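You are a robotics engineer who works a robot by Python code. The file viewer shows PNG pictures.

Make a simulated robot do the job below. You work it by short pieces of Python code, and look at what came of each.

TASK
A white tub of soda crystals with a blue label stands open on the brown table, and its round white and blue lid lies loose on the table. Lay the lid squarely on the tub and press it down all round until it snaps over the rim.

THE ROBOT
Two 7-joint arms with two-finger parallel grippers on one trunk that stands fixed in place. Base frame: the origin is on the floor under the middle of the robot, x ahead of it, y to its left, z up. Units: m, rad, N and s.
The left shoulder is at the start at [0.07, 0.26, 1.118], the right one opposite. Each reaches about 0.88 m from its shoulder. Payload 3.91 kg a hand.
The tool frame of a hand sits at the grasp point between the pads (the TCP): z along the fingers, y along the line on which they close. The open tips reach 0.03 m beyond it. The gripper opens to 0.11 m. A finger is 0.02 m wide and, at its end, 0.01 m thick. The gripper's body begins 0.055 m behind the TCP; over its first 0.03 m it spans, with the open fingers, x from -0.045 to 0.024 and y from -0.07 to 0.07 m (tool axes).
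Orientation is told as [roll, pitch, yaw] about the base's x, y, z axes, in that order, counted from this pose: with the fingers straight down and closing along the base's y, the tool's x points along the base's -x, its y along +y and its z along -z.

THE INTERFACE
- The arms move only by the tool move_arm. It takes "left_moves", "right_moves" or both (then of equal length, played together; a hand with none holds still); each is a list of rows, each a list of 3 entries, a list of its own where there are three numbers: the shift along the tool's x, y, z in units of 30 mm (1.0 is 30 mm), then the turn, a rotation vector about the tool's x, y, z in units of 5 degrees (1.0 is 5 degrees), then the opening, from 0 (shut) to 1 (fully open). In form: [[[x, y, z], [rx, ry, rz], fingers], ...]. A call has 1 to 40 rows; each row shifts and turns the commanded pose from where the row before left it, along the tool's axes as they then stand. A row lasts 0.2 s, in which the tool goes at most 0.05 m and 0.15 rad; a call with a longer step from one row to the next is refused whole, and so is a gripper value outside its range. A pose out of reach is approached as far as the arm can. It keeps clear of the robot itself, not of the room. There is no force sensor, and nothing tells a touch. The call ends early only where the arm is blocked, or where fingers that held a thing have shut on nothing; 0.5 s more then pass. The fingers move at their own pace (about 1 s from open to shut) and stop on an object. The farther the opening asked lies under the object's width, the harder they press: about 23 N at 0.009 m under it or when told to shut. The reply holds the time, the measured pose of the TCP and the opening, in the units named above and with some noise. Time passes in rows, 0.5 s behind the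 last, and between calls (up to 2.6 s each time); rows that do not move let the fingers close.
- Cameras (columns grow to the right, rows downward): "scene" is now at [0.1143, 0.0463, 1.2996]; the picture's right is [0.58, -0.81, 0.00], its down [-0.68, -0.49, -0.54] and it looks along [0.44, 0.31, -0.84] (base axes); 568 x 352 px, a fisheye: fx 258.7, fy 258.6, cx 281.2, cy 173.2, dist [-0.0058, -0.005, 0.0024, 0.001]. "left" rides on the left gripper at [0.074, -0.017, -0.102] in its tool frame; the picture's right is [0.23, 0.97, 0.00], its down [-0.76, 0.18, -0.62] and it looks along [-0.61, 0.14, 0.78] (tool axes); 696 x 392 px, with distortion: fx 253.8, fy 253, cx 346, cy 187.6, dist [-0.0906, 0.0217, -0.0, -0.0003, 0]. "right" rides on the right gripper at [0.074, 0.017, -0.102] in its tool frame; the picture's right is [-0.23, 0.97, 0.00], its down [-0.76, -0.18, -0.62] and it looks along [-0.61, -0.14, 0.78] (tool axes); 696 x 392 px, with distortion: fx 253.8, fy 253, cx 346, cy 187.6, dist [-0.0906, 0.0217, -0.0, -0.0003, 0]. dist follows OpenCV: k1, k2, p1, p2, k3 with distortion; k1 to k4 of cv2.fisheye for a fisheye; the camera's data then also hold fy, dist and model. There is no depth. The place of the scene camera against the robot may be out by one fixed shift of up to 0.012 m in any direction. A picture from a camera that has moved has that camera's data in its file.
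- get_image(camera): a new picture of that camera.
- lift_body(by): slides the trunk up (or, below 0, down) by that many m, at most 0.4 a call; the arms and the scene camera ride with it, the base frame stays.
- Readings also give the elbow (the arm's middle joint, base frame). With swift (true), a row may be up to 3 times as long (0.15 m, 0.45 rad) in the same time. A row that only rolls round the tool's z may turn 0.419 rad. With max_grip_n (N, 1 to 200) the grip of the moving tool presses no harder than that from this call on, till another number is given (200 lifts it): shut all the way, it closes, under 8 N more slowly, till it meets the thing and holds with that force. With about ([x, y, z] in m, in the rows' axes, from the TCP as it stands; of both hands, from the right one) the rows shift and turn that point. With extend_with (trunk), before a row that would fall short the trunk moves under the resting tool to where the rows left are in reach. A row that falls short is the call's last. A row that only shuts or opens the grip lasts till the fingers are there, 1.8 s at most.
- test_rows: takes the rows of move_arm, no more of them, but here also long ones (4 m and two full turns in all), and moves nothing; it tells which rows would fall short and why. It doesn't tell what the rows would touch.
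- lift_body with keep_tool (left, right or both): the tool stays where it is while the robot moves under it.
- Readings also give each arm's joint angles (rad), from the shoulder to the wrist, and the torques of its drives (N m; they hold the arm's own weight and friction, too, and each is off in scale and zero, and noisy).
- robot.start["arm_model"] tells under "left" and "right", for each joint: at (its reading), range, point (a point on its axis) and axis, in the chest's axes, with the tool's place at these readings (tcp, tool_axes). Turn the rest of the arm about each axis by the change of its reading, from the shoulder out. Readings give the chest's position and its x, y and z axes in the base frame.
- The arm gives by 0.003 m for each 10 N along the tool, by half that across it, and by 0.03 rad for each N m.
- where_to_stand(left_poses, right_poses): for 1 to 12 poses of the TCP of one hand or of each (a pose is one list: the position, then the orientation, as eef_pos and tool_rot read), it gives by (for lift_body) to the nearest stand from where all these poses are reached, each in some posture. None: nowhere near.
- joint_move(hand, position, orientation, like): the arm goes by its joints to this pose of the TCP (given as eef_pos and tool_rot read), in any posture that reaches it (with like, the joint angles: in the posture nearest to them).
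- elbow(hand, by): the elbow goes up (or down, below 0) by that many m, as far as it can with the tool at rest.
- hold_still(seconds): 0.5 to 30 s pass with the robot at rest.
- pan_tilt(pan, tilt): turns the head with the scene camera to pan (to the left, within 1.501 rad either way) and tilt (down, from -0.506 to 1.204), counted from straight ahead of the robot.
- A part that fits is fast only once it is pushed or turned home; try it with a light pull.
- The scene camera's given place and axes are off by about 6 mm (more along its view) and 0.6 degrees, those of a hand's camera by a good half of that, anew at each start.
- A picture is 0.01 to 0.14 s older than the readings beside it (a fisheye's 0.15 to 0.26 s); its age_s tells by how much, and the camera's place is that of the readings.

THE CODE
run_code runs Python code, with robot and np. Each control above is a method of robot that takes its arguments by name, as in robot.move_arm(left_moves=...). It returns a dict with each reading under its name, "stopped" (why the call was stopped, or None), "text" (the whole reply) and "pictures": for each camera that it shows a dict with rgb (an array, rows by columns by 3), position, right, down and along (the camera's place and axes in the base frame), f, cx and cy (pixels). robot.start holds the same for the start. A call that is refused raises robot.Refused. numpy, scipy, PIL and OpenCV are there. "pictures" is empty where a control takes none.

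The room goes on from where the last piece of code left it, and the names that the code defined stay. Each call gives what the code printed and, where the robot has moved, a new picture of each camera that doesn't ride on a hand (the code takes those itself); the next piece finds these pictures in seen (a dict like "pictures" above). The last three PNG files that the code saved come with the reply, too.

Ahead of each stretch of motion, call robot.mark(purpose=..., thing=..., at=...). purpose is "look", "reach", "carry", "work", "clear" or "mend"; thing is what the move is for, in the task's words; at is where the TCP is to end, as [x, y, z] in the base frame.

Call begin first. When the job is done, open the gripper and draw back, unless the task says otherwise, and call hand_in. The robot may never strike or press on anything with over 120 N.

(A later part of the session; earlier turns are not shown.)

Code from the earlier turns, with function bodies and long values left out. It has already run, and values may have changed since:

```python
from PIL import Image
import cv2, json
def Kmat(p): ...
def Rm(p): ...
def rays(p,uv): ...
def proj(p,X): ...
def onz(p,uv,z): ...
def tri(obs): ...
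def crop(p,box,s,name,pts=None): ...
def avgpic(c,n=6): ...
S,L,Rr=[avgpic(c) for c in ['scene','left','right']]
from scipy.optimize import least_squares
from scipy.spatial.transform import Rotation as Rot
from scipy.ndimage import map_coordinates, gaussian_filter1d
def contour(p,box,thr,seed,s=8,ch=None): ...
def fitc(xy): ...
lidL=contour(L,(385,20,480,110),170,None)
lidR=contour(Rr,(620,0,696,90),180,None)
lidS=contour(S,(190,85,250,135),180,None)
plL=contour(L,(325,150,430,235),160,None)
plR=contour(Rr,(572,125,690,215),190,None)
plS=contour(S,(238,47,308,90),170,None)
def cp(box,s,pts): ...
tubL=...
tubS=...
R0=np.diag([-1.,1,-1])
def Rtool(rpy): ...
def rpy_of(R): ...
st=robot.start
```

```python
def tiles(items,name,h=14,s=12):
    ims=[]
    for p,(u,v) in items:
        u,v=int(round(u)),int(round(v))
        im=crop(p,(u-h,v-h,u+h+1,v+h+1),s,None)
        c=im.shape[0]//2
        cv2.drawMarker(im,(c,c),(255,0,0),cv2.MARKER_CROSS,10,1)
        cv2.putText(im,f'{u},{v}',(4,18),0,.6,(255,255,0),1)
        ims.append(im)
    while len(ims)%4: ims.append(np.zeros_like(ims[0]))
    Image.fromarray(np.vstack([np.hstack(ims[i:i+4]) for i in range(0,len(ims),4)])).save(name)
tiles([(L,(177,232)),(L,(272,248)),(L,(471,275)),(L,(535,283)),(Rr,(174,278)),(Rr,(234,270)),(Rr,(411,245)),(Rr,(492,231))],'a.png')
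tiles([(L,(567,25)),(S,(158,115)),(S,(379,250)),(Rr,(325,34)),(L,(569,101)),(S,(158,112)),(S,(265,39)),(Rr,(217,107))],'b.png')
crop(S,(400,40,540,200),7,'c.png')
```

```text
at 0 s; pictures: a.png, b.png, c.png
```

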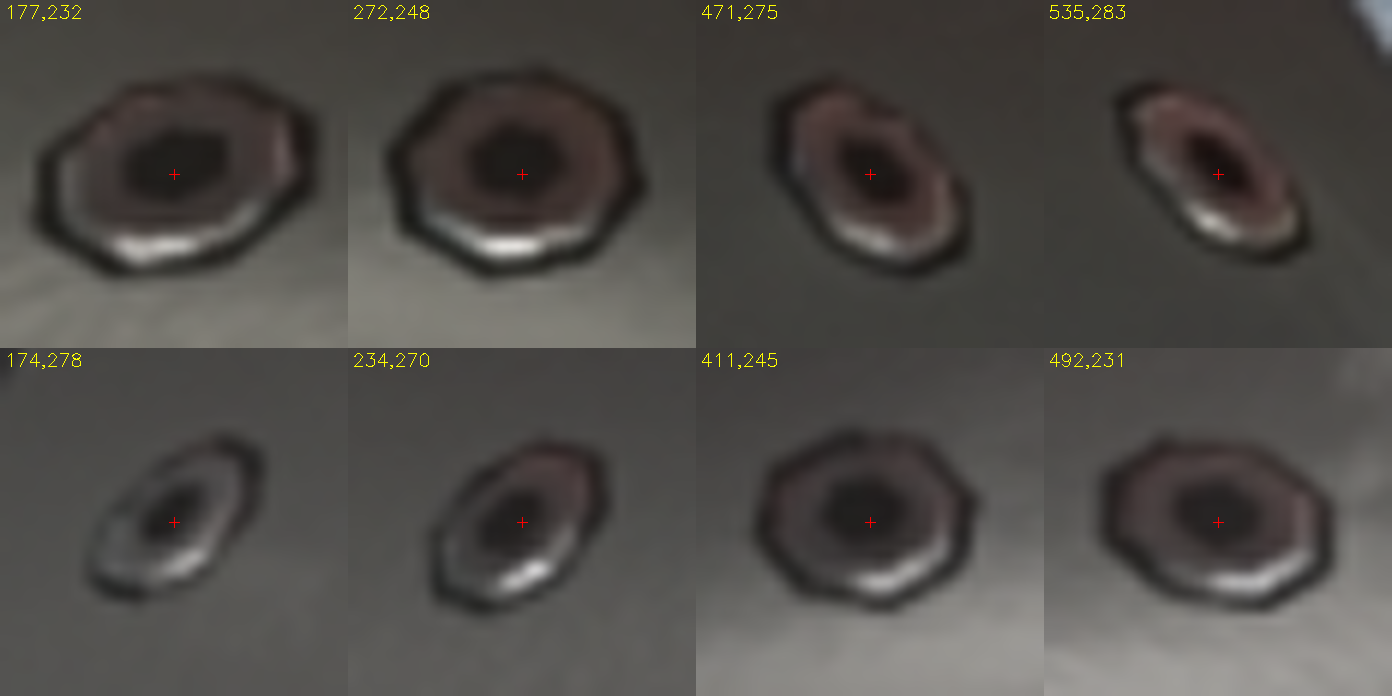

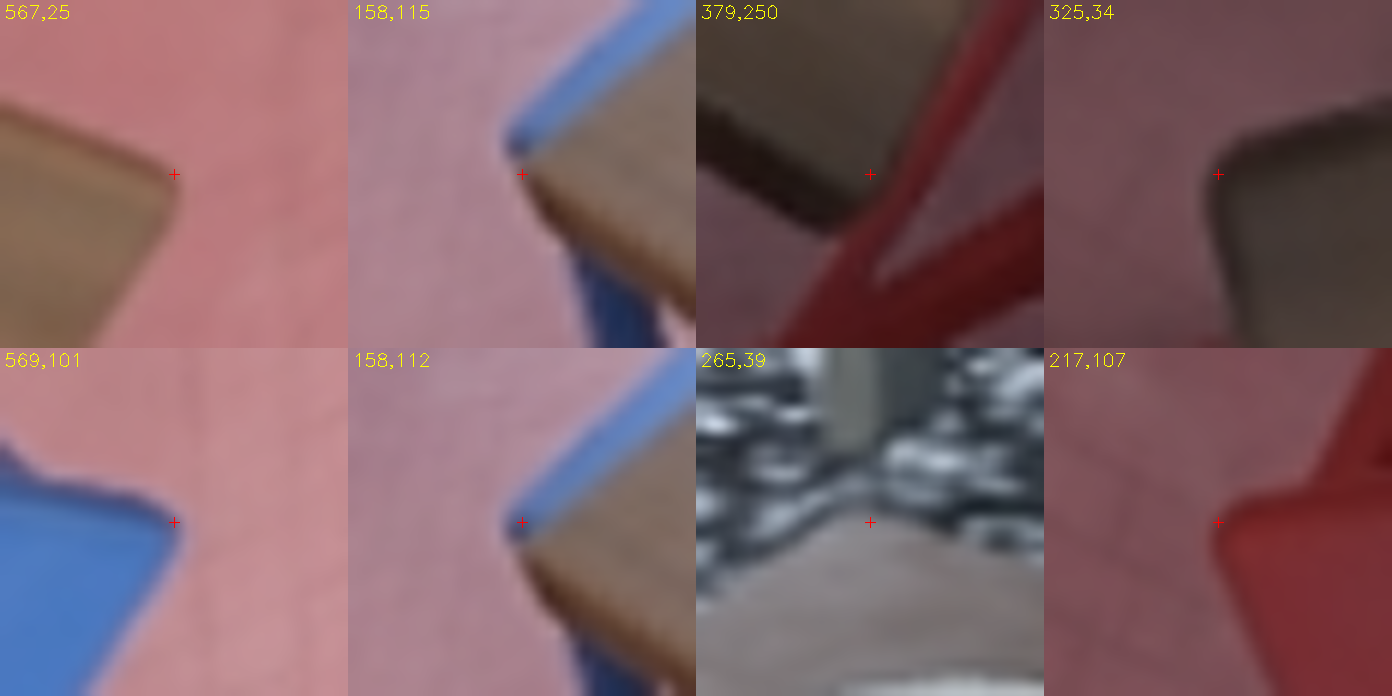

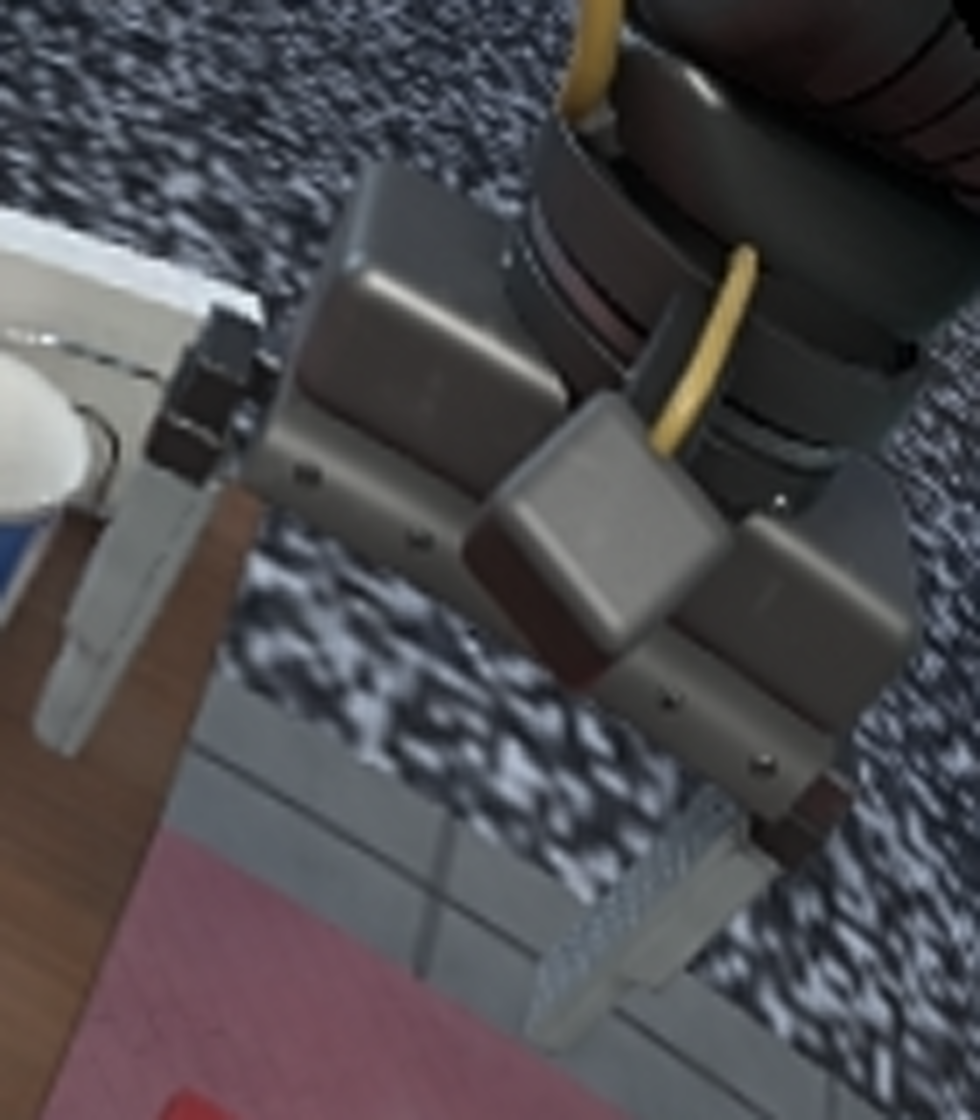

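```python
def adj(p,d):
    # d: shift (cam axes) and rotvec (cam axes)
    q=dict(p);R=Rm(p);q['position']=p['position']+R@d[:3];R2=R@Rot.from_rotvec(d[3:6]).as_matrix()
    q['right'],q['down'],q['along']=R2.T;return q
def circ(c,r,n=72,ang=None):
    a=np.linspace(0,2*np.pi,n,endpoint=False) if ang is None else np.array(ang)
    return np.c_[c[0]+r*np.cos(a),c[1]+r*np.sin(a),np.full(len(a),c[2])]
def cres(p,uv,c,r):
    X=onz(p,uv,c[2]);a=np.arctan2(X[:,1]-c[1],X[:,0]-c[0])
    u0=proj(p,circ(c,r,ang=a));t=proj(p,circ(c,r,ang=a+1e-3))-u0;o=proj(p,circ(c,r+1e-4,ang=a))-u0
    n=np.c_[t[:,1],-t[:,0]];n/=np.linalg.norm(n,axis=1)[:,None];n*=np.sign((n*o).sum(1))[:,None]
    return ((uv-u0)*n).sum(1)
def samp(p,uv,ch=None):
    g=p['rgb'].astype(float); g=g.mean(2) if ch is None else g[...,ch]
    return map_coordinates(g,[uv[:,1],uv[:,0]],order=1,cval=np.nan)
def ringpts(p,c,r0,r1,n=72):
    out=[]
    rr=np.linspace(r0,r1,60)
    for a in np.linspace(0,2*np.pi,n,endpoint=False):
        X=np.c_[c[0]+rr*np.cos(a),c[1]+rr*np.sin(a),np.full(60,c[2])]
        uv=proj(p,X);g=samp(p,uv,0)
        if np.isnan(g).any() or min(g[0],g[-1])<190: continue
        w=np.clip(min(g[0],g[-1])-25-g,0,None)
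        if w.sum()<50: continue
        out.append((uv*w[:,None]).sum(0)/w.sum())
    return np.array(out)
rgL=ringpts(L,(.4685,.5561,.74),.037,.051);rgR=ringpts(Rr,(.473,.543,.74),.036,.050);rgS=ringpts(S,(.4771,.5504,.74),.034,.050)
print(len(rgL),len(rgR),len(rgS))
FL=np.vstack([cp((180,100),8,[(592,100),(590,345)]),cp((420,145),8,[(200,73),(88,278)])])
FR=np.vstack([cp((190,145),8,[(480,100),(582,294)]),cp((420,105),8,[(88,116),(92,345)])])
FX=np.array([[.01,-.055,.03],[-.01,-.055,.03],[.01,.055,.03],[-.01,.055,.03]])
SCL=np.array([(177.2,231.2),(271.5,246.9),(471.2,274.6),(535,282.2)]);SCR=np.array([(173.9,277.3),(233.4,269.7),(410.5,244.2),(491.9,230.3)])
SCS=cp((400,40),7,[(764,766),(668,698),(420,540),(306,473)])
FS=cp((400,40),7,[(527,1036),(72,757)])
TL,RL=np.array(st['left_eef_pos']),Rtool([0,0,0]);TR,RR=np.array(st['right_eef_pos']),Rtool([0,0,0])
bc=[cp((90,90),8,[(628,266)])[0],cp((400,95),8,[(305,724)])[0],cp((320,55),8,[(464,594)])[0]]
def mkpar(spec):
    idx={};x=[]
    for k,v in spec.items():
        v=np.atleast_1d(np.array(v,float));idx[k]=slice(len(x),len(x)+len(v));x+=list(v)
    return np.array(x),idx
def base_res(v):
    l,r,s=adj(L,v['dL']+v['nL']),adj(Rr,v['dR']+v['nR']),adj(S,v['dS'])
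    o=[v['dL']/np.r_[[.0025]*3,[.005]*3],v['dR']/np.r_[[.0025]*3,[.005]*3],v['dS']/np.r_[[.007]*3,[.008]*3]]
    o+=[v['nL']/np.r_[[.0006]*3,[.001]*3],v['nR']/np.r_[[.0006]*3,[.001]*3]]
    x,z,y1,y2=v['scr'];SX=np.array([[x,-y2,z],[x,-y1,z],[x,y1,z],[x,y2,z]])
    F=FX*np.r_[1+v['fin'][0]/.01,1+v['fin'][1]/.055,1+v['fin'][2]/.03];o.append(v['fin']/[.0005,.0003,.0007])
    l0,r0=adj(L,v['dL']),adj(Rr,v['dR'])
    o+=[(proj(l0,F@RL.T+TL)-FL).ravel()/.5,(proj(r0,F@RR.T+TR)-FR).ravel()/.5,(proj(l0,SX@RL.T+TL)-SCL).ravel()/.4,(proj(r0,SX@RR.T+TR)-SCR).ravel()/.4]
    o+=[(proj(s,SX@RR.T+TR)-SCS).ravel()/.7,(proj(s,F[[0,2]]@RR.T+TR)-FS).ravel()/1.]
    for p,u,b in [(l,rgL,0),(r,rgR,1),(s,rgS,2)]: o.append(cres(p,u,v['ring'][:3],v['ring'][3])/1.)
    for p,u,b in [(l,lidL,0),(r,lidR,1),(s,lidS,2)]: o.append((cres(p,u,np.r_[v['ring'][:2],v['lid'][0]],v['lid'][1])-v['b'][b])/1.5)
    for p,u,b in [(l,plL,0),(r,plR,1),(s,plS,2)]: o.append((cres(p,u,v['pl'][:3],v['pl'][3])-v['b'][b+3])/2.)
    for p,u in [(l,tubL),(s,tubS)]: o.append(cres(p,u,v['tub'][:3],v['tub'][3])/1.5)
    o.append(v['b']/.3)
    for p,u in zip((l,r,s),bc): o.append((proj(p,v['bc'])[0]-u)/.6)
    o+=[(proj(l,np.r_[v['c1'],v['tz']])[0]-(567,26))/1.,(proj(s,np.r_[v['c1'],v['tz']])[0]-(157.8,114.3))/1.,(proj(r,np.r_[v['c2'],v['tz']])[0]-(325,33.5))/1.5,(proj(s,np.r_[v['c2'],v['tz']])[0]-(378.5,253.8))/1.5]
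    return o
spec=dict(dL=np.zeros(6),dR=np.zeros(6),dS=np.zeros(6),nL=np.zeros(6),nR=np.zeros(6),scr=[.012,-.06,.03,.055],fin=[0,0,0],ring=[.47,.55,.74,.044],lid=[.742,.055],pl=[.75,.55,.75,.1],tub=[.71,.09,.86,.053],b=np.zeros(6),bc=[.67,.1,.77],c1=[.35,.74],c2=[.35,-.05],tz=[.735])
def solve(spec,fn,show=True,loss='linear'):
    x0,idx=mkpar(spec);un=lambda x:{k:x[i] for k,i in idx.items()}
    r=least_squares(lambda x:np.concatenate([np.ravel(a) for a in fn(un(x))]),x0,x_scale='jac',loss=loss)
    sd=un(np.sqrt(np.diag(np.linalg.pinv(r.jac.T@r.jac))));v=un(r.x)
    if show:
        print('cost',2*r.cost,len(r.fun))
        for k in v:
            if show is True or k in show: print(k,np.round(v[k],4),'+-',np.round(sd[k],4))
    return v
np.set_printoptions(suppress=True,linewidth=160)
V=solve(spec,base_res)
for a in base_res(V): print(len(a),round(float(np.sqrt(np.mean(np.square(a)))),2),end=' | ')
```

```text
67 20 71
cost 30.337224573409067 752
dL [-0.0044 -0.0005  0.0038 -0.0006  0.0031 -0.0048] +- [0.0003 0.0006 0.0008 0.003  0.002  0.0013]
dR [ 0.0006 -0.001  -0.0038  0.0016  0.0093  0.0036] +- [0.0003 0.0006 0.0009 0.0029 0.0017 0.0012]
dS [-0.0025  0.0023  0.0049  0.0018 -0.0075  0.0098] +- [0.0023 0.0013 0.0016 0.0027 0.0033 0.0028]
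nL [ 0.     -0.0001 -0.      0.0001 -0.     -0.0001] +- [0.0006 0.0006 0.0006 0.001  0.001  0.001 ]
nR [ 0.      0.0001  0.     -0.0002 -0.      0.0001] +- [0.0006 0.0006 0.0006 0.001  0.001  0.0009]
scr [ 0.0228 -0.0631  0.0249  0.0454] +- [0.0005 0.0008 0.0002 0.0004]
fin [-0.0004  0.0001 -0.0001] +- [0.0001 0.0003 0.0007]
ring [0.4693 0.5485 0.7466 0.042 ] +- [0.0013 0.0015 0.0023 0.0003]
lid [0.7475 0.0545] +- [0.0023 0.0005]
pl [0.7475 0.5477 0.759  0.0986] +- [0.0027 0.0022 0.003  0.0009]
tub [0.7082 0.0985 0.8638 0.0517] +- [0.0033 0.0019 0.0028 0.0012]
b [ 0.0729 -0.0211 -0.0475  0.0326  0.0541 -0.1288] +- [0.247  0.2519 0.1962 0.2333 0.2238 0.2068]
bc [0.6653 0.1095 0.7679] +- [0.0022 0.0011 0.0026]
c1 [0.3521 0.7435] +- [0.0019 0.0057]
c2 [ 0.3499 -0.0468] +- [0.0024 0.0022]
tz [0.7366] +- [0.0064]
6 1.07 | 6 1.05 | 6 0.72 | 6 0.09 | 6 0.12 | 3 0.49 | 8 0.51 | 8 0.39 | 8 0.16 | 8 0.19 | 8 0.29 | 4 0.32 | 67 0.08 | 20 0.05 | 71 0.13 | 95 0.1 | 40 0.1 | 42 0.1 | 112 0.05 | 121 0.08 | 62 0.08 | 13 0.31 | 12 0.23 | 6 0.23 | 2 0.11 | 2 0.24 | 2 0.48 | 2 0.02 | 2 0.05 | 2 0.09 | 2 0.14 |
at 0 s; pictures: none, as the robot has not moved
```

```python
AM=st['arm_model']
def fk(h,q,chest=np.array(st['chest position']),full=False):
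    m=AM[h];R=np.eye(3);t=np.zeros(3);ax=[];pt=[]
    for i in range(7):
        a=np.array(m['axis'][i]);a=a/np.linalg.norm(a);p=np.array(m['point'][i])
        ax.append(R@a);pt.append(R@p+t+chest)
        Ri=Rot.from_rotvec(a*(q[i]-m['at'][i])).as_matrix()
        t=t+R@(p-Ri@p);R=R@Ri
    X=R@np.array(m['tcp'])+t+chest;RT=R@np.array(m['tool_axes']).T
    return (X,RT,np.array(ax),np.array(pt)) if full else (X,RT)
def ik(h,X,R,q0,chest=np.array(st['chest position'])):
    rg=np.array(AM[h]['range']);q0=np.clip(q0,rg[:,0]+.021,rg[:,1]-.021)
    def f(q):
        x,r=fk(h,q,chest);return np.r_[(x-X)*100,Rot.from_matrix(r@R.T).as_rotvec()*30,(q-q0)*.02]
    s=least_squares(f,q0,bounds=(rg[:,0]+.02,rg[:,1]-.02));return s.x,np.linalg.norm(s.fun[:6])
print(Rtool([0,-.4,0]))
for h in['left','right']:
  for yaw in [-90,-75,-60,-45,-30,-15,0,15,30,45,60,75,90]:
    row=[]
    for lean in [5,10,15,20,25,30,40]:
        R=Rtool([0,-np.radians(lean),np.radians(yaw)]);X=np.array([.708,.0985,.868])-R[:,2]*.03
        r=robot.where_to_stand(**{h+'_poses':[list(map(float,X))+[0,float(-np.radians(lean)),float(np.radians(yaw))]]})
        row.append(r.get('by'))
    print(h,yaw,row)
```

```text
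[[-0.92106099  0.          0.38941834]
 [ 0.          1.          0.        ]
 [-0.38941834  0.         -0.92106099]]
left -90 [0.0, 0.0, 0.0, 0.0, 0.0, 0.0, 0.0]
left -75 [0.0, 0.0, 0.0, 0.0, 0.0, 0.0, 0.0]
left -60 [0.0, 0.0, 0.0, 0.0, 0.0, 0.0, 0.0]
left -45 [0.0, 0.0, 0.0, 0.0, 0.0, 0.0, 0.0]
left -30 [0.0, 0.0, 0.0, 0.0, 0.0, 0.0, 0.0]
left -15 [0.0, 0.0, 0.0, 0.0, 0.0, 0.0, 0.0]
left 0 [0.0, 0.0, 0.0, 0.0, 0.0, 0.0, 0.0]
left 15 [0.0, 0.0, 0.0, 0.0, 0.0, 0.0, 0.0]
left 30 [0.0, 0.0, 0.0, 0.0, 0.0, 0.0, 0.0]
left 45 [0.0, 0.0, 0.0, 0.0, 0.0, 0.0, 0.0]
left 60 [0.0, 0.0, 0.0, 0.0, 0.0, 0.0, 0.0]
left 75 [None, None, None, None, None, None, None]
left 90 [None, None, None, None, None, None, None]
right -90 [None, None, None, None, None, None, None]
right -75 [None, None, None, None, None, None, None]
right -60 [None, None, None, None, None, None, None]
right -45 [None, None, None, None, None, None, None]
right -30 [None, None, None, None, None, None, None]
right -15 [None, None, None, None, None, None, None]
right 0 [None, None, None, None, 0.0, 0.0, 0.0]
right 15 [None, None, None, None, 0.0, 0.0, 0.0]
right 30 [None, None, None, None, 0.0, 0.0, 0.0]
right 45 [None, None, None, None, 0.0, 0.0, 0.0]
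right 60 [None, None, None, None, 0.0, 0.0, 0.0]
right 75 [None, None, None, None, None, None, 0.0]
right 90 [None, None, None, None, None, None, None]
at 0 s; pictures: scene
```

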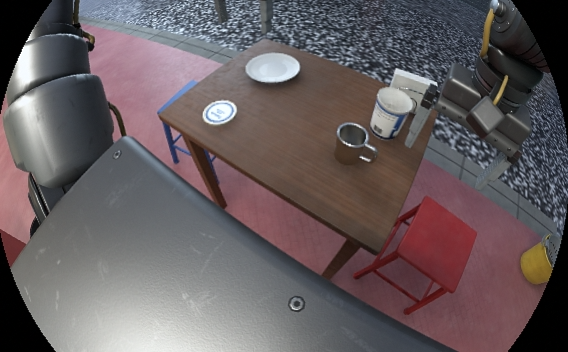

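```python
from scipy.spatial.transform import Slerp
from scipy.interpolate import CubicSpline
def RY(lean,yaw,roll=0): return Rtool(np.radians([roll,-lean,yaw]))
def tip2tcp(X,R): return np.array(X,float)-R[:,2]*.03
def rows_from(pose,poses,g):
    X,R=pose;rows=[];gs=np.broadcast_to(g,len(poses))
    for (X2,R2),gi in zip(poses,gs):
        rows.append([list(map(float,R.T@(X2-X)/.03)),list(map(float,np.degrees(Rot.from_matrix(R.T@R2).as_rotvec())/5)),float(gi)]);X,R=X2,R2
    return rows
def path(pose,way,n,ease=True):
    Xs=np.array([pose[0]]+[w[0] for w in way]);Rs=Rot.from_matrix([pose[1]]+[w[1] for w in way])
    d=np.linalg.norm(np.diff(Xs,axis=0),axis=1)+.1*(Rs[:-1].inv()*Rs[1:]).magnitude()+1e-6
    s=np.r_[0,np.cumsum(d)]/d.sum();s[-1]=1;cs=CubicSpline(s,Xs,bc_type='natural');sl=Slerp(s,Rs)
    t=np.arange(1,n+1)/n
    if ease: t=.5-.5*np.cos(np.pi*t)
    return [(cs(u),sl(min(u,1)).as_matrix()) for u in t]
cmd=(np.array([.478,.4083,1.097]),Rtool([0,0,0]))
Rg=RY(12,0)
pre=(tip2tcp([.469,.5485,.80],Rg),Rg)
seq=[pre,(tip2tcp([.469,.5485,.741],Rg),Rg),(tip2tcp([.5,.5,.88],Rg),Rg),(tip2tcp([.69,.2,.92],Rg),Rg),(tip2tcp([.708,.0985,.9],Rg),Rg),(tip2tcp([.708,.0985,.85],Rg),Rg)]
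print(robot.test_rows(left_moves=rows_from(cmd,seq,1))['text'])
for yaws in ([-45,-90],[45],[60],[-30,-75]):
    s2=seq+[(tip2tcp([.708,.0985,.86],RY(12,y)),RY(12,y)) for y in yaws]
    print(yaws,robot.test_rows(left_moves=rows_from(cmd,s2,1))['text'])
q=np.array(st['left_joint angles'])
for X,R in seq:
    q,e=ik('left',X,R,q);print(np.round(q,2),round(e,3),np.round(fk('left',q,full=True)[3][3],2))
```

```text
left hand would fall short: row 4, 5, 6 (row 4: joint 1, 2 at its end (1 is at the shoulder); short by 0.119 m and 0.0 rad; another posture of the arm reaches the last pose; with extend_with the robot looks for a place from which the rows are in reach)
[-45, -90] left hand would fall short: row 4, 5, 6, 7, 8 (row 4: joint 1, 2 at its end (1 is at the shoulder); short by 0.119 m and 0.0 rad; another posture of the arm reaches the last pose; with extend_with the robot looks for a place from which the rows are in reach)
[45] left hand would fall short: row 4, 5, 6, 7 (row 4: joint 1, 2 at its end (1 is at the shoulder); short by 0.119 m and 0.0 rad; another posture of the arm reaches the last pose; with extend_with the robot looks for a place from which the rows are in reach)
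[60] left hand would fall short: row 4, 5, 6, 7 (row 4: joint 1, 2 at its end (1 is at the shoulder); short by 0.119 m and 0.0 rad; another posture of the arm reaches the last pose; with extend_with the robot looks for a place from which the rows are in reach)
[-30, -75] left hand would fall short: row 4, 5, 6, 7, 8 (row 4: joint 1, 2 at its end (1 is at the shoulder); short by 0.119 m and 0.0 rad; another posture of the arm reaches the last pose; with extend_with the robot looks for a place from which the rows are in reach)
[-0.77  2.07  0.19  1.82 -0.7   0.08  2.16] 0.0 [0.22 0.59 1.23]
[-0.98  2.08  0.24  1.77 -0.56  0.02  2.15] 0.0 [0.25 0.59 1.2 ]
[-0.66  2.21  0.27  1.88 -0.8   0.19  2.32] 0.0 [0.24 0.56 1.28]
[-1.13  2.55  1.12  1.63 -1.05  0.14  2.62] 9.358 [0.37 0.45 1.25]
[-1.13  2.55  1.11  1.75 -0.9   0.08  2.74] 16.61 [0.37 0.45 1.24]
[-1.13  2.55  1.    1.78 -0.79  0.05  2.75] 17.751 [0.37 0.45 1.24]
at 0 s; pictures: scene
```

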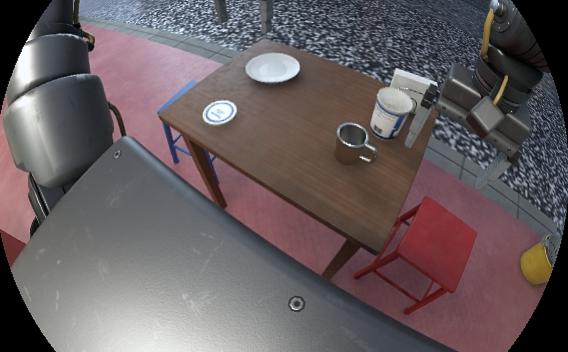

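```python
rng=np.random.default_rng(0);rg=np.array(AM['left']['range'])
X,R=tip2tcp([.708,.0985,.86],Rg),Rg
sols=[]
for i in range(60):
    q,e=ik('left',X,R,rng.uniform(rg[:,0],rg[:,1]))
    if e<.05: sols.append(q)
sols.sort(key=lambda q:q[2])
for q in sols: print(np.round(q,2),np.round(fk('left',q,full=True)[3][3],2))
print('over lid')
X,R=tip2tcp([.469,.5485,.86],Rg),Rg
sols2=[]
for i in range(60):
    q,e=ik('left',X,R,rng.uniform(rg[:,0],rg[:,1]))
    if e<.05: sols2.append(q)
sols2.sort(key=lambda q:q[2])
for q in sols2: print(np.round(q,2),np.round(fk('left',q,full=True)[3][3],2))
```

```text
[ 1.93 -0.1  -2.55  1.05 -0.7   0.58  2.91] [0.43 0.21 1.23]
[ 1.93 -0.1  -2.55  1.05 -0.7   0.58  2.91] [0.43 0.21 1.23]
[ 1.91 -0.08 -2.46  1.02 -0.8   0.54  2.83] [0.43 0.21 1.22]
[ 1.89 -0.07 -2.4   0.99 -0.87  0.52  2.78] [0.44 0.21 1.21]
[ 1.87 -0.06 -2.34  0.97 -0.93  0.49  2.73] [0.44 0.22 1.21]
[ 1.87 -0.05 -2.34  0.97 -0.94  0.48  2.72] [0.44 0.22 1.21]
[ 1.69 -0.02 -1.81  0.73 -1.35  0.12  2.35] [0.45 0.22 1.16]
[ 1.68 -0.02 -1.76  0.71 -1.37  0.08  2.32] [0.45 0.22 1.15]
[ 1.63 -0.02 -1.58  0.64 -1.45 -0.08  2.23] [0.45 0.22 1.14]
[ 1.63 -0.02 -1.58  0.64 -1.45 -0.08  2.23] [0.45 0.22 1.14]
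[ 1.63 -0.02 -1.58  0.64 -1.45 -0.08  2.23] [0.45 0.22 1.14]
[ 1.63 -0.02 -1.58  0.64 -1.45 -0.08  2.23] [0.45 0.22 1.14]
[ 1.63 -0.02 -1.58  0.64 -1.45 -0.08  2.23] [0.45 0.22 1.14]
[ 1.18 -0.21 -0.62  0.74  1.34 -1.97 -0.79] [0.42 0.16 1.  ]
[ 1.07 -0.16 -0.52  1.    0.85 -1.96 -0.35] [0.41 0.19 0.96]
[ 1.03 -0.16 -0.43  1.07  0.61 -1.94 -0.16] [0.4  0.19 0.95]
[ 1.02 -0.16 -0.42  1.08  0.58 -1.94 -0.14] [0.4  0.19 0.95]
[ 1.01 -0.16 -0.39  1.09  0.49 -1.94 -0.07] [0.4  0.19 0.95]
[ 0.99 -0.18 -0.29  1.13  0.23 -1.93  0.11] [0.4  0.18 0.94]
[ 0.99 -0.19 -0.24  1.13  0.11 -1.93  0.2 ] [0.4  0.18 0.94]
[ 1.15 -0.26  0.3   0.78 -1.28 -1.98  1.28] [0.42 0.17 0.99]
over lid
[ 2.15  1.3  -2.21  1.81 -1.28  0.03  2.05] [0.18 0.62 1.17]
[ 1.91  1.33 -1.89  1.79 -1.38 -0.01  2.02] [0.18 0.62 1.15]
[ 1.74  1.34 -1.66  1.78 -1.45 -0.04  2.01] [0.19 0.62 1.13]
[ 1.74  1.34 -1.66  1.78 -1.45 -0.04  2.01] [0.19 0.62 1.13]
[ 1.74  1.34 -1.66  1.78 -1.45 -0.04  2.01] [0.19 0.62 1.13]
[ 1.74  1.34 -1.66  1.78 -1.45 -0.04  2.01] [0.19 0.62 1.13]
[ 1.74  1.34 -1.66  1.78 -1.45 -0.04  2.01] [0.19 0.62 1.13]
[ 1.74  1.34 -1.66  1.78 -1.45 -0.04  2.01] [0.19 0.62 1.13]
[ 1.74  1.34 -1.66  1.78 -1.45 -0.04  2.01] [0.19 0.62 1.13]
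[ 1.74  1.34 -1.66  1.78 -1.45 -0.04  2.01] [0.19 0.62 1.13]
[-0.65  2.55 -0.42  1.89 -0.03  0.25  2.42] [0.28 0.48 1.34]
[-0.6   2.43 -0.29  1.88 -0.23  0.24  2.36] [0.25 0.51 1.33]
[-0.57  2.33 -0.16  1.88 -0.42  0.23  2.3 ] [0.23 0.54 1.32]
[-0.56  2.21 -0.02  1.87 -0.61  0.2   2.24] [0.22 0.56 1.29]
[-0.56  2.2  -0.01  1.87 -0.63  0.2   2.23] [0.21 0.57 1.29]
[-0.61  2.02  0.29  1.85 -0.93  0.14  2.14] [0.19 0.6  1.24]
[-0.63  2.    0.32  1.84 -0.96  0.13  2.13] [0.19 0.6  1.24]
[-0.79  1.89  0.64  1.82 -1.16  0.07  2.08] [0.19 0.61 1.2 ]
[ 1.77  0.08  1.7   1.78  1.45 -0.04  2.86] [0.44 0.32 1.19]
[ 1.77  0.08  1.7   1.78  1.45 -0.04  2.86] [0.44 0.32 1.19]
[ 1.77  0.08  1.7   1.78  1.45 -0.04  2.86] [0.44 0.32 1.19]
[ 1.77  0.08  1.7   1.78  1.45 -0.04  2.86] [0.44 0.32 1.19]
[ 1.83  0.09  1.77  1.79  1.36 -0.    2.84] [0.43 0.32 1.21]
[1.96 0.12 1.94 1.82 1.15 0.08 2.79] [0.42 0.33 1.25]
[2.02 0.15 2.02 1.83 1.05 0.11 2.76] [0.41 0.34 1.27]
[2.13 0.2  2.16 1.85 0.85 0.16 2.7 ] [0.39 0.36 1.3 ]
[2.39 0.45 2.55 1.88 0.27 0.24 2.52] [0.32 0.44 1.34]
[2.39 0.45 2.55 1.88 0.27 0.24 2.52] [0.32 0.44 1.34]
at 0 s; pictures: none, as the robot has not moved
```

```python
q0=np.array(st['left_joint angles'])
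X,R=tip2tcp([.469,.5485,.84],Rg),Rg
for qs in ([2.15,1.3,-2.21,1.81,-1.28,0.03,2.05],[1.8,1.33,-1.8,1.79,-1.38,0,2.02]):
    q1,e=ik('left',X,R,np.array(qs));print(np.round(q1,2),e)
    for t in np.linspace(0,1,11):
        x,r,_,pt=fk('left',q0+(q1-q0)*t,full=True);print(round(t,1),np.round(x,3),np.round(np.degrees(rpy_of(r))),np.round(pt[3],2))
q=np.array([2.15,1.3,-2.21,1.81,-1.28,0.03,2.05])
for Xt in [[.469,.5485,.8],[.469,.5485,.741],[.47,.54,.8],[.5,.5,.88],[.55,.42,.9],[.6,.34,.91],[.65,.26,.92],[.69,.18,.91],[.708,.0985,.9],[.708,.0985,.85]]:
    q,e=ik('left',tip2tcp(Xt,Rg),Rg,q);print(Xt,np.round(q,2),round(e,3),np.round(fk('left',q,full=True)[3][3],2))
qt=q.copy()
for lean in (12,18):
  for ys in ([0,15,30,45,60],[0,-15,-30,-45,-60,-75,-90]):
    q=qt.copy()
    for y in ys:
        q,e=ik('left',tip2tcp([.708,.0985,.855],RY(lean,y)),RY(lean,y),q);print(lean,y,np.round(q,2),round(e,3))
```

```text
[ 2.11  1.3  -2.22  1.8  -1.22  0.01  2.04] 1.466801442836431e-06
0.0 [0.478 0.409 1.097] [ 0.  0. -0.] [0.23 0.46 1.4 ]
0.1 [0.439 0.513 1.122] [-0. -8. 12.] [0.15 0.51 1.4 ]
0.2 [0.386 0.593 1.112] [ -4. -12.  23.] [0.08 0.54 1.37]
0.3 [0.34  0.643 1.069] [ -9. -13.  31.] [0.03 0.58 1.32]
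0.4 [0.315 0.661 1.007] [-14. -12.  35.] [0.   0.6  1.26]
0.5 [0.315 0.652 0.943] [-18.  -9.  36.] [0.   0.62 1.2 ]
0.6 [0.335 0.624 0.889] [-21.  -8.  32.] [0.02 0.64 1.16]
0.7 [0.367 0.589 0.853] [-21.  -7.  26.] [0.06 0.64 1.12]
0.8 [0.402 0.559 0.839] [-17.  -8.  17.] [0.11 0.64 1.11]
0.9 [0.435 0.543 0.844] [-10. -10.   8.] [0.15 0.63 1.13]
1.0 [0.463 0.548 0.869] [  0. -12.   0.] [0.19 0.62 1.16]
[ 1.79  1.34 -1.8   1.78 -1.35 -0.04  2.01] 9.629943859090076e-07
0.0 [0.478 0.409 1.097] [ 0.  0. -0.] [0.23 0.46 1.4 ]
0.1 [0.445 0.504 1.12 ] [ 0. -7. 11.] [0.16 0.5  1.4 ]
0.2 [0.4   0.58  1.115] [ -2. -12.  20.] [0.1  0.54 1.37]
0.3 [0.358 0.632 1.082] [ -6. -14.  28.] [0.05 0.57 1.33]
0.4 [0.33  0.658 1.031] [-10. -13.  32.] [0.02 0.6  1.28]
0.5 [0.323 0.66  0.973] [-13. -11.  33.] [0.01 0.62 1.23]
0.6 [0.334 0.644 0.92 ] [-15. -10.  31.] [0.03 0.63 1.18]
0.7 [0.36  0.616 0.881] [-16.  -9.  26.] [0.06 0.64 1.14]
0.8 [0.393 0.586 0.858] [-13.  -9.  18.] [0.1  0.64 1.12]
0.9 [0.429 0.562 0.854] [ -8. -11.   9.] [0.14 0.63 1.12]
1.0 [0.463 0.548 0.869] [ -0. -12.   0.] [0.19 0.62 1.14]
[0.469, 0.5485, 0.8] [ 2.01  1.3  -2.26  1.78 -1.1  -0.03  2.03] 0.0 [0.19 0.62 1.15]
[0.469, 0.5485, 0.741] [ 1.85  1.26 -2.29  1.73 -0.92 -0.08  2.01] 0.0 [0.21 0.61 1.14]
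[0.47, 0.54, 0.8] [ 2.    1.29 -2.25  1.8  -1.1  -0.04  2.06] 0.0 [0.2  0.62 1.15]
[0.5, 0.5, 0.88] [ 2.14  1.17 -2.18  1.83 -1.26  0.06  2.2 ] 0.0 [0.23 0.6  1.2 ]
[0.55, 0.42, 0.9] [ 2.08  0.94 -2.12  1.79 -1.24  0.11  2.4 ] 0.0 [0.29 0.55 1.22]
[0.6, 0.34, 0.91] [ 2.02  0.7  -2.06  1.66 -1.22  0.15  2.51] 0.0 [0.35 0.48 1.24]
[0.65, 0.26, 0.92] [ 1.97  0.46 -2.04  1.42 -1.22  0.22  2.54] 0.0 [0.4  0.4  1.24]
[0.69, 0.18, 0.91] [ 1.91  0.21 -2.06  1.14 -1.2   0.3   2.53] 0.0 [0.43 0.31 1.23]
[0.708, 0.0985, 0.9] [ 1.86 -0.04 -2.12  0.86 -1.19  0.41  2.53] 0.0 [0.44 0.22 1.21]
[0.708, 0.0985, 0.85] [ 1.78 -0.03 -2.12  0.87 -1.13  0.34  2.55] 0.0 [0.44 0.22 1.18]
12 0 [ 1.78 -0.03 -2.12  0.87 -1.13  0.35  2.55] 0.0
12 15 [ 1.76 -0.08 -2.11  0.77 -1.22  0.33  2.74] 0.0
12 30 [ 1.73 -0.17 -2.14  0.6  -1.29  0.37  2.91] 0.0
12 45 [ 1.61 -0.38 -2.55  0.14 -1.36  0.78  2.98] 0.253
12 60 [ 1.6  -0.32 -1.86  0.05 -1.45  0.1   2.98] 3.448
12 0 [ 1.78 -0.03 -2.12  0.87 -1.13  0.35  2.55] 0.0
12 -15 [ 1.8   0.01 -2.16  0.93 -1.05  0.39  2.34] 0.0
12 -30 [ 1.82  0.03 -2.21  0.95 -0.97  0.46  2.11] 0.0
12 -45 [ 1.83  0.03 -2.28  0.94 -0.88  0.56  1.88] 0.0
12 -60 [ 1.84  0.01 -2.36  0.91 -0.79  0.68  1.66] 0.0
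12 -75 [ 1.84 -0.02 -2.46  0.86 -0.7   0.81  1.46] 0.0
12 -90 [ 1.82 -0.06 -2.55  0.77 -0.64  0.95  1.22] 0.0
18 0 [ 1.8   0.05 -2.08  1.08 -1.08  0.16  2.66] 0.0
18 15 [ 1.78 -0.02 -2.06  0.97 -1.18  0.15  2.87] 0.0
18 30 [ 1.72 -0.1  -1.97  0.77 -1.33  0.09  2.98] 0.0
18 45 [ 1.66 -0.29 -2.02  0.32 -1.44  0.17  2.98] 0.0
18 60 [ 1.52 -0.24 -0.52  0.05 -1.19 -1.36  2.53] 0.0
18 0 [ 1.8   0.05 -2.08  1.08 -1.08  0.16  2.66] 0.0
18 -15 [ 1.82  0.1  -2.11  1.13 -0.98  0.21  2.43] 0.0
18 -30 [ 1.83  0.13 -2.15  1.14 -0.89  0.29  2.18] 0.0
18 -45 [ 1.84  0.13 -2.21  1.11 -0.8   0.41  1.93] 0.0
18 -60 [ 1.84  0.12 -2.28  1.04 -0.72  0.56  1.69] 0.0
18 -75 [ 1.84  0.08 -2.38  0.95 -0.63  0.73  1.47] 0.0
18 -90 [ 1.82  0.02 -2.5   0.84 -0.53  0.92  1.27] 0.0
at 0 s; pictures: none, as the robot has not moved
```

```python
X=tip2tcp([.467,.5485,.825],Rg)
q1,e=ik('left',X,Rg,np.array([2.0,1.3,-2.1,1.8,-1.25,0.0,2.03]));print(q1,e)
robot.mark(purpose='reach',thing='round white and blue lid',at=list(map(float,X)))
r=robot.joint_move(hand='left',position=list(map(float,X)),orientation=list(map(float,rpy_of(Rg))),like=list(map(float,q1)))
print(r['text']);r1=r
L1=avgpic('left');print({k:v for k,v in L1.items() if not k.startswith('rgb')})
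crop(L1,(0,0,696,392),2,'a.png')
```

```text
[ 1.98315581  1.32433803 -2.11080243  1.79849653 -1.22546879 -0.02769705  2.02697151] 9.377791427286826e-07
clock: 4.8
left_eef_pos: [0.4615, 0.5489, 0.8536]
left_tool_rot: [-0.001, -0.21, 0.001]
left_gripper_width: 0.11
left_joint angles: [1.911, 1.332, -2.012, 1.791, -1.255, -0.037, 2.018]
left_joint torques: [17.55, -3.16, 5.94, -0.71, 0.39, -0.19, 0.09]
left_elbow: [0.187, 0.6214, 1.142]
right_eef_pos: [0.3849, -0.0292, 1.0726]
right_tool_rot: [0.0, 0.0, 0.0]
right_gripper_width: 0.11
right_joint angles: [2.314, 0.126, -1.696, 1.998, -1.203, 0.653, -2.763]
right_joint torques: [16.07, 4.2, 5.85, -4.87, 0.01, 0.08, -0.09]
right_elbow: [0.3493, -0.276, 1.3694]
trunk travel left (down, up): [-0.628, 0.312]
chest position: [0.0004, 0.0002, 1.1171]
chest axes: [[1.0, 0.0, -0.0002], [0.0, 1.0, -0.0002], [0.0002, 0.0002, 1.0]]
head pan, tilt: [0.623, 1.004]
{'position': array([0.3671, 0.5314, 0.9389]), 'right': array([-0.2233,  0.9735, -0.0504]), 'down': array([0.6149, 0.1808, 0.7676]), 'along': array([ 0.7563,  0.1405, -0.6389]), 'f': 253.8, 'cx': 346.0, 'cy': 187.6, 'fy': 253.0, 'dist': array([-0.0906,  0.0217, -0.    , -0.0003,  0.    ]), 'model': 'radial', 'age_s': 0.109, 'sd': array([0., 0., 0.])}
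at 5 s; pictures: scene, a.png
```

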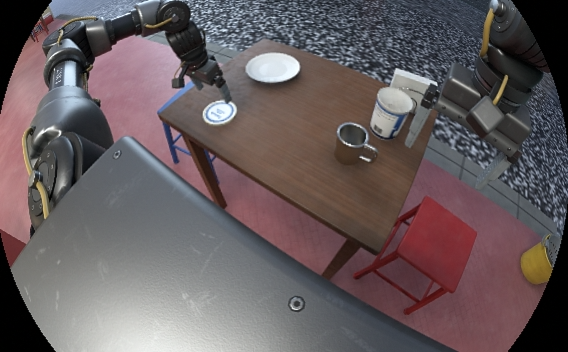

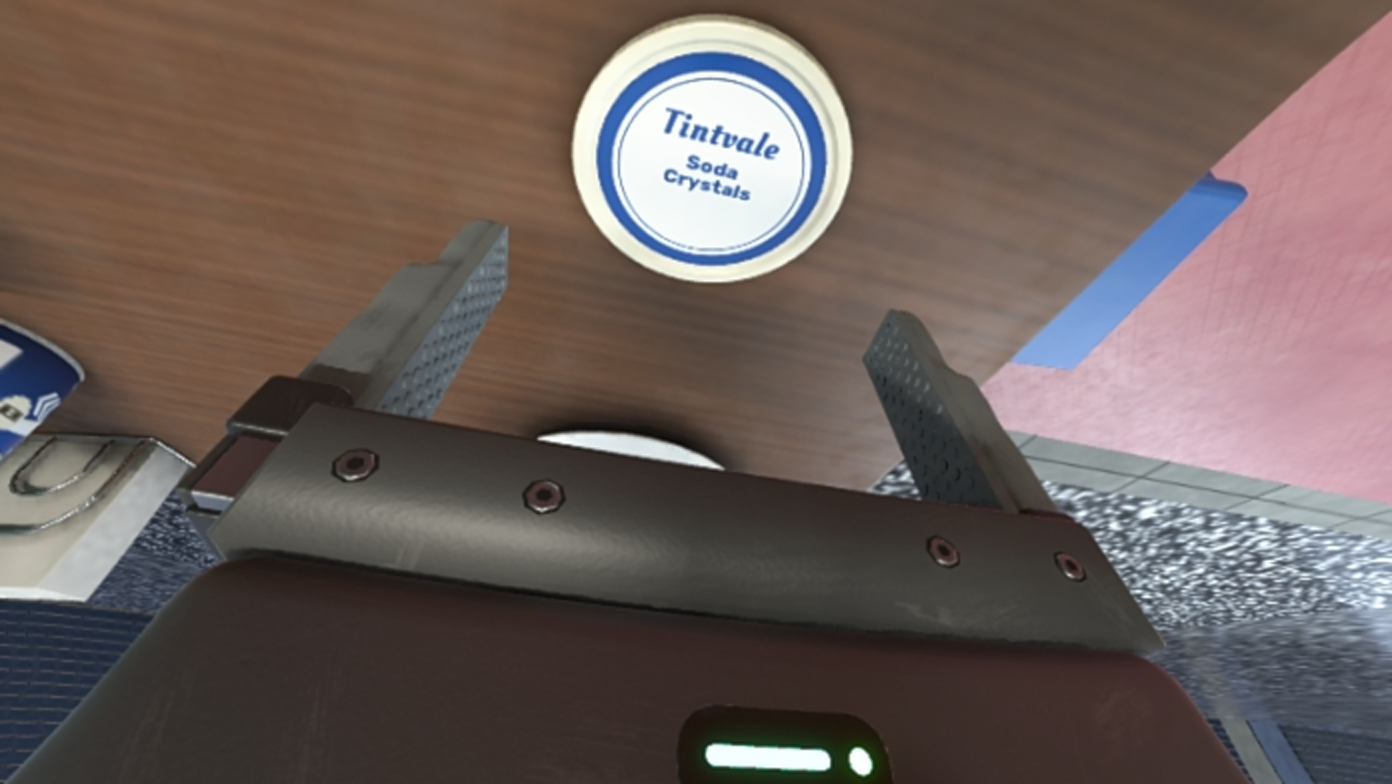

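```python
cmd=(X.copy(),Rg.copy())
def camintool(p,r,h='left'):
    T=np.array(r[h+'_eef_pos']);R=Rtool(r[h+'_tool_rot']);return R.T@(p['position']-T),R.T@Rm(p)
print(camintool(L1,r1)); print('vs cmd',Rg.T@(L1['position']-X))
def edgepts(p,c,r0,r1,n=90,sign=-1,ch=None,ang=None,minstep=25):
    out=[];m=80;rr=np.linspace(r0,r1,m)
    for a in (np.linspace(0,2*np.pi,n,endpoint=False) if ang is None else ang):
        Xs=np.c_[c[0]+rr*np.cos(a),c[1]+rr*np.sin(a),np.full(m,c[2])]
        uv=proj(p,Xs);g=samp(p,uv,ch)
        if np.isnan(g).any(): continue
        px=np.linalg.norm(uv[-1]-uv[0])/(m-1)
        d=sign*gaussian_filter1d(g,.6/px,order=1,mode='nearest')/px;i=np.argmax(d)
        if i<2 or i>m-3 or d[i]<minstep/2: continue
        f=i+.5*(d[i-1]-d[i+1])/(d[i-1]-2*d[i]+d[i+1])
        out.append([np.interp(f,np.arange(m),uv[:,0]),np.interp(f,np.arange(m),uv[:,1])])
    return np.array(out)
l1=adj(L1,V['dL'])
rg1=ringpts(l1,V['ring'][:3],.0375,.047);e1=edgepts(l1,V['ring'][:3],.050,.060)
print(len(rg1),len(e1),fitc(onz(l1,rg1,.7466)[:,:2]),fitc(onz(l1,e1,.7466)[:,:2]))
eL=edgepts(adj(L,V['dL']),V['ring'][:3],.050,.060)
print(fitc(onz(adj(L,V['dL']),eL,.7466)[:,:2]))
crop(L1,(276,0,436,150),7,'a.png')
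```

```text
(array([ 0.07456156, -0.01750869, -0.10309083]), array([[ 0.22797099, -0.76157347, -0.60665895],
       [ 0.97366599,  0.17955304,  0.14048217],
       [ 0.00193997, -0.62270905,  0.78245107]]))
vs cmd [ 0.0740358  -0.0171     -0.10218139]
43 86 (np.float64(0.47071078741094763), np.float64(0.5481617106096832), np.float64(0.042437802934032265), np.float64(4.658738110931406e-05)) (np.float64(0.4708069593473748), np.float64(0.5481607192444302), np.float64(0.05524348490446543), np.float64(0.00033443578659622767))
(np.float64(0.4695415126776579), np.float64(0.5487930533225429), np.float64(0.05491905588511924), np.float64(0.00020734585694846605))
at 5 s; pictures: a.png
```

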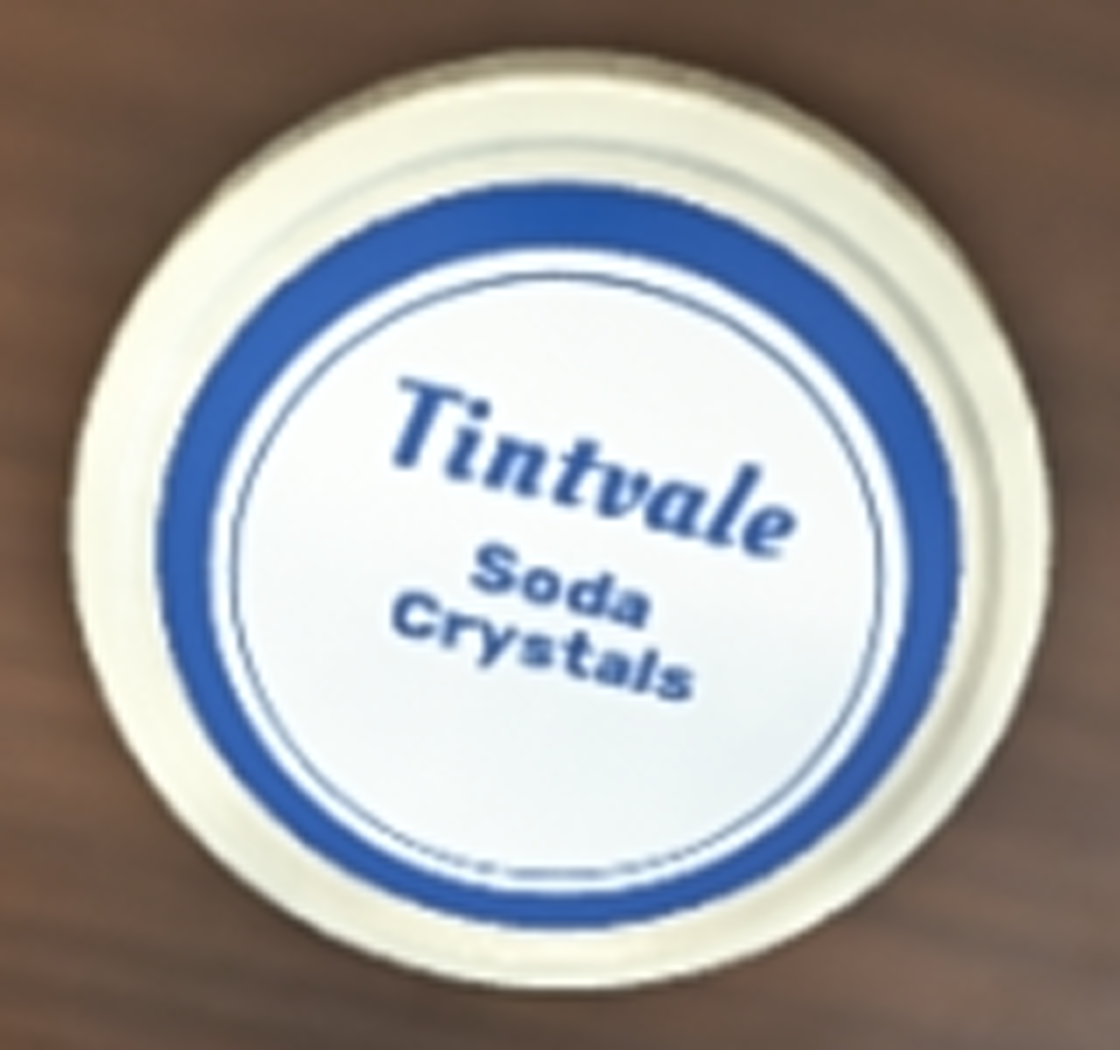

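```python
def ringmid(p,c,n=72):
    ang=np.linspace(0,2*np.pi,n,endpoint=False);out=[]
    for a in ang:
        o=edgepts(p,c,.042,.048,sign=1,ch=0,ang=[a],minstep=50);i=edgepts(p,c,.038,.0425,sign=-1,ch=0,ang=[a],minstep=50)
        if len(o) and len(i): out.append((o[0]+i[0])/2)
    return np.array(out)
c1=[.4707,.5482,.7466]
rg1=ringmid(l1,c1);e1=edgepts(l1,c1,.051,.060,n=120)
print(len(rg1),fitc(onz(l1,rg1,.7466)[:,:2]))
def res2(v):
    o=base_res(v);l=adj(L1,v['dL']+v['n1']);o.append(v['n1']/np.r_[[.0006]*3,[.001]*3])
    o.append(cres(l,rg1,v['ring'][:3],v['ring'][3])/.4)
    o.append(cres(adj(L,v['dL']+v['nL']),rgL,v['ring'][:3],v['ring'][3])/.5)
    return o
spec2={**V,'n1':np.zeros(6)}
V2=solve(spec2,res2,show=['dL','ring','lid','tub','n1','nL','tz'])
l1=adj(L1,V2['dL']+V2['n1']);c=V2['ring']
import matplotlib;matplotlib.use('Agg');import matplotlib.pyplot as plt
```

```text
72 (np.float64(0.47068344537843454), np.float64(0.5481064931424577), np.float64(0.04241254668127207), np.float64(5.389435338937497e-05))
cost 34.82542131280837 897
dL [-0.0044 -0.0006  0.0036 -0.0019  0.0028 -0.0049] +- [0.0003 0.0005 0.0008 0.0022 0.0018 0.0012]
nL [-0.     -0.     -0.0002  0.0001 -0.     -0.0001] +- [0.0005 0.0005 0.0005 0.0009 0.0009 0.0009]
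ring [0.4695 0.5478 0.7485 0.0419] +- [0.0008 0.0006 0.0012 0.0002]
lid [0.7493 0.0543] +- [0.0013 0.0004]
tub [0.7082 0.0985 0.8646 0.0517] +- [0.0031 0.0019 0.0026 0.0012]
tz [0.7382] +- [0.0062]
n1 [-0.     -0.0003  0.0002  0.      0.      0.    ] +- [0.0005 0.0005 0.0005 0.001  0.001  0.001 ]
Traceback (most recent call last):
  File "code14", line 19, in <module>
    import matplotlib;matplotlib.use('Agg');import matplotlib.pyplot as plt
    ^^^^^^^^^^^^^^^^^
ModuleNotFoundError: No module named 'matplotlib'
at 5 s; pictures: none, as the robot has not moved
```

```python
c=V2['ring']
for dz in (0,.001,.002):
    Xe=onz(l1,e1,c[2]+dz);a=np.degrees(np.arctan2(Xe[:,1]-c[1],Xe[:,0]-c[0]));rr=np.linalg.norm(Xe[:,:2]-c[:2],axis=1)
    print(dz,[(int(x),round(y*1000,1)) for x,y in zip(a[::3],map(float,rr[::3]))])
def polar(p,c,r0,r1,name=None,nr=240,na=1440):
    A,Rad=np.meshgrid(np.linspace(0,2*np.pi,na),np.linspace(r0,r1,nr))
    Xs=np.c_[c[0]+(Rad*np.cos(A)).ravel(),c[1]+(Rad*np.sin(A)).ravel(),np.full(A.size,c[2])]
    uv=proj(p,Xs).reshape(nr,na,2).astype(np.float32)
    im=cv2.remap(p['rgb'],uv[...,0],uv[...,1],cv2.INTER_CUBIC)
    if name: Image.fromarray(im).save(name)
    return im
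a=polar(l1,c,.042,.066);b=polar(adj(Rr,V2['dR']),c,.042,.078,nr=360)
Image.fromarray(np.vstack([a,b])).save('a.png')
```

```text
0 [(0, 54.8), (9, 54.9), (18, 54.7), (27, 54.7), (36, 54.6), (45, 54.9), (54, 54.7), (63, 54.8), (72, 54.6), (81, 54.6), (89, 54.7), (98, 54.5), (107, 54.5), (116, 54.5), (125, 54.4), (134, 54.4), (143, 54.4), (152, 55.0), (161, 55.6), (170, 55.8), (179, 54.2), (-171, 54.0), (-162, 54.1), (-153, 54.1), (-144, 54.1), (-135, 55.2), (-126, 54.5), (-117, 54.6), (-108, 54.4), (-99, 54.4), (-90, 54.4), (-80, 54.5), (-71, 54.6), (-62, 54.5), (-53, 54.6), (-44, 54.7), (-35, 54.7), (-26, 54.8), (-17, 55.0), (-8, 54.7)]
0.001 [(0, 54.0), (9, 54.1), (18, 53.9), (27, 53.8), (36, 53.9), (45, 54.2), (54, 54.0), (63, 54.2), (72, 54.1), (81, 54.1), (90, 54.3), (99, 54.2), (108, 54.3), (117, 54.3), (126, 54.3), (135, 54.4), (144, 54.5), (153, 55.2), (162, 55.8), (171, 56.0), (-179, 54.4), (-171, 54.3), (-162, 54.3), (-153, 54.3), (-144, 54.3), (-135, 55.4), (-126, 54.6), (-117, 54.6), (-108, 54.4), (-99, 54.3), (-90, 54.2), (-81, 54.2), (-72, 54.3), (-63, 54.1), (-54, 54.1), (-45, 54.1), (-36, 54.1), (-27, 54.0), (-18, 54.2), (-9, 53.9)]
0.002 [(0, 53.2), (9, 53.3), (18, 53.1), (27, 53.0), (36, 53.1), (45, 53.4), (54, 53.3), (63, 53.6), (73, 53.5), (82, 53.7), (91, 54.0), (100, 53.8), (109, 54.1), (118, 54.2), (126, 54.2), (135, 54.4), (144, 54.6), (153, 55.3), (162, 56.0), (171, 56.2), (-179, 54.6), (-171, 54.5), (-162, 54.6), (-153, 54.6), (-144, 54.5), (-135, 55.5), (-126, 54.7), (-117, 54.7), (-109, 54.4), (-100, 54.2), (-91, 54.1), (-82, 54.0), (-73, 54.0), (-64, 53.7), (-54, 53.6), (-45, 53.6), (-36, 53.4), (-27, 53.3), (-18, 53.5), (-9, 53.1)]
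at 5 s; pictures: a.png
```

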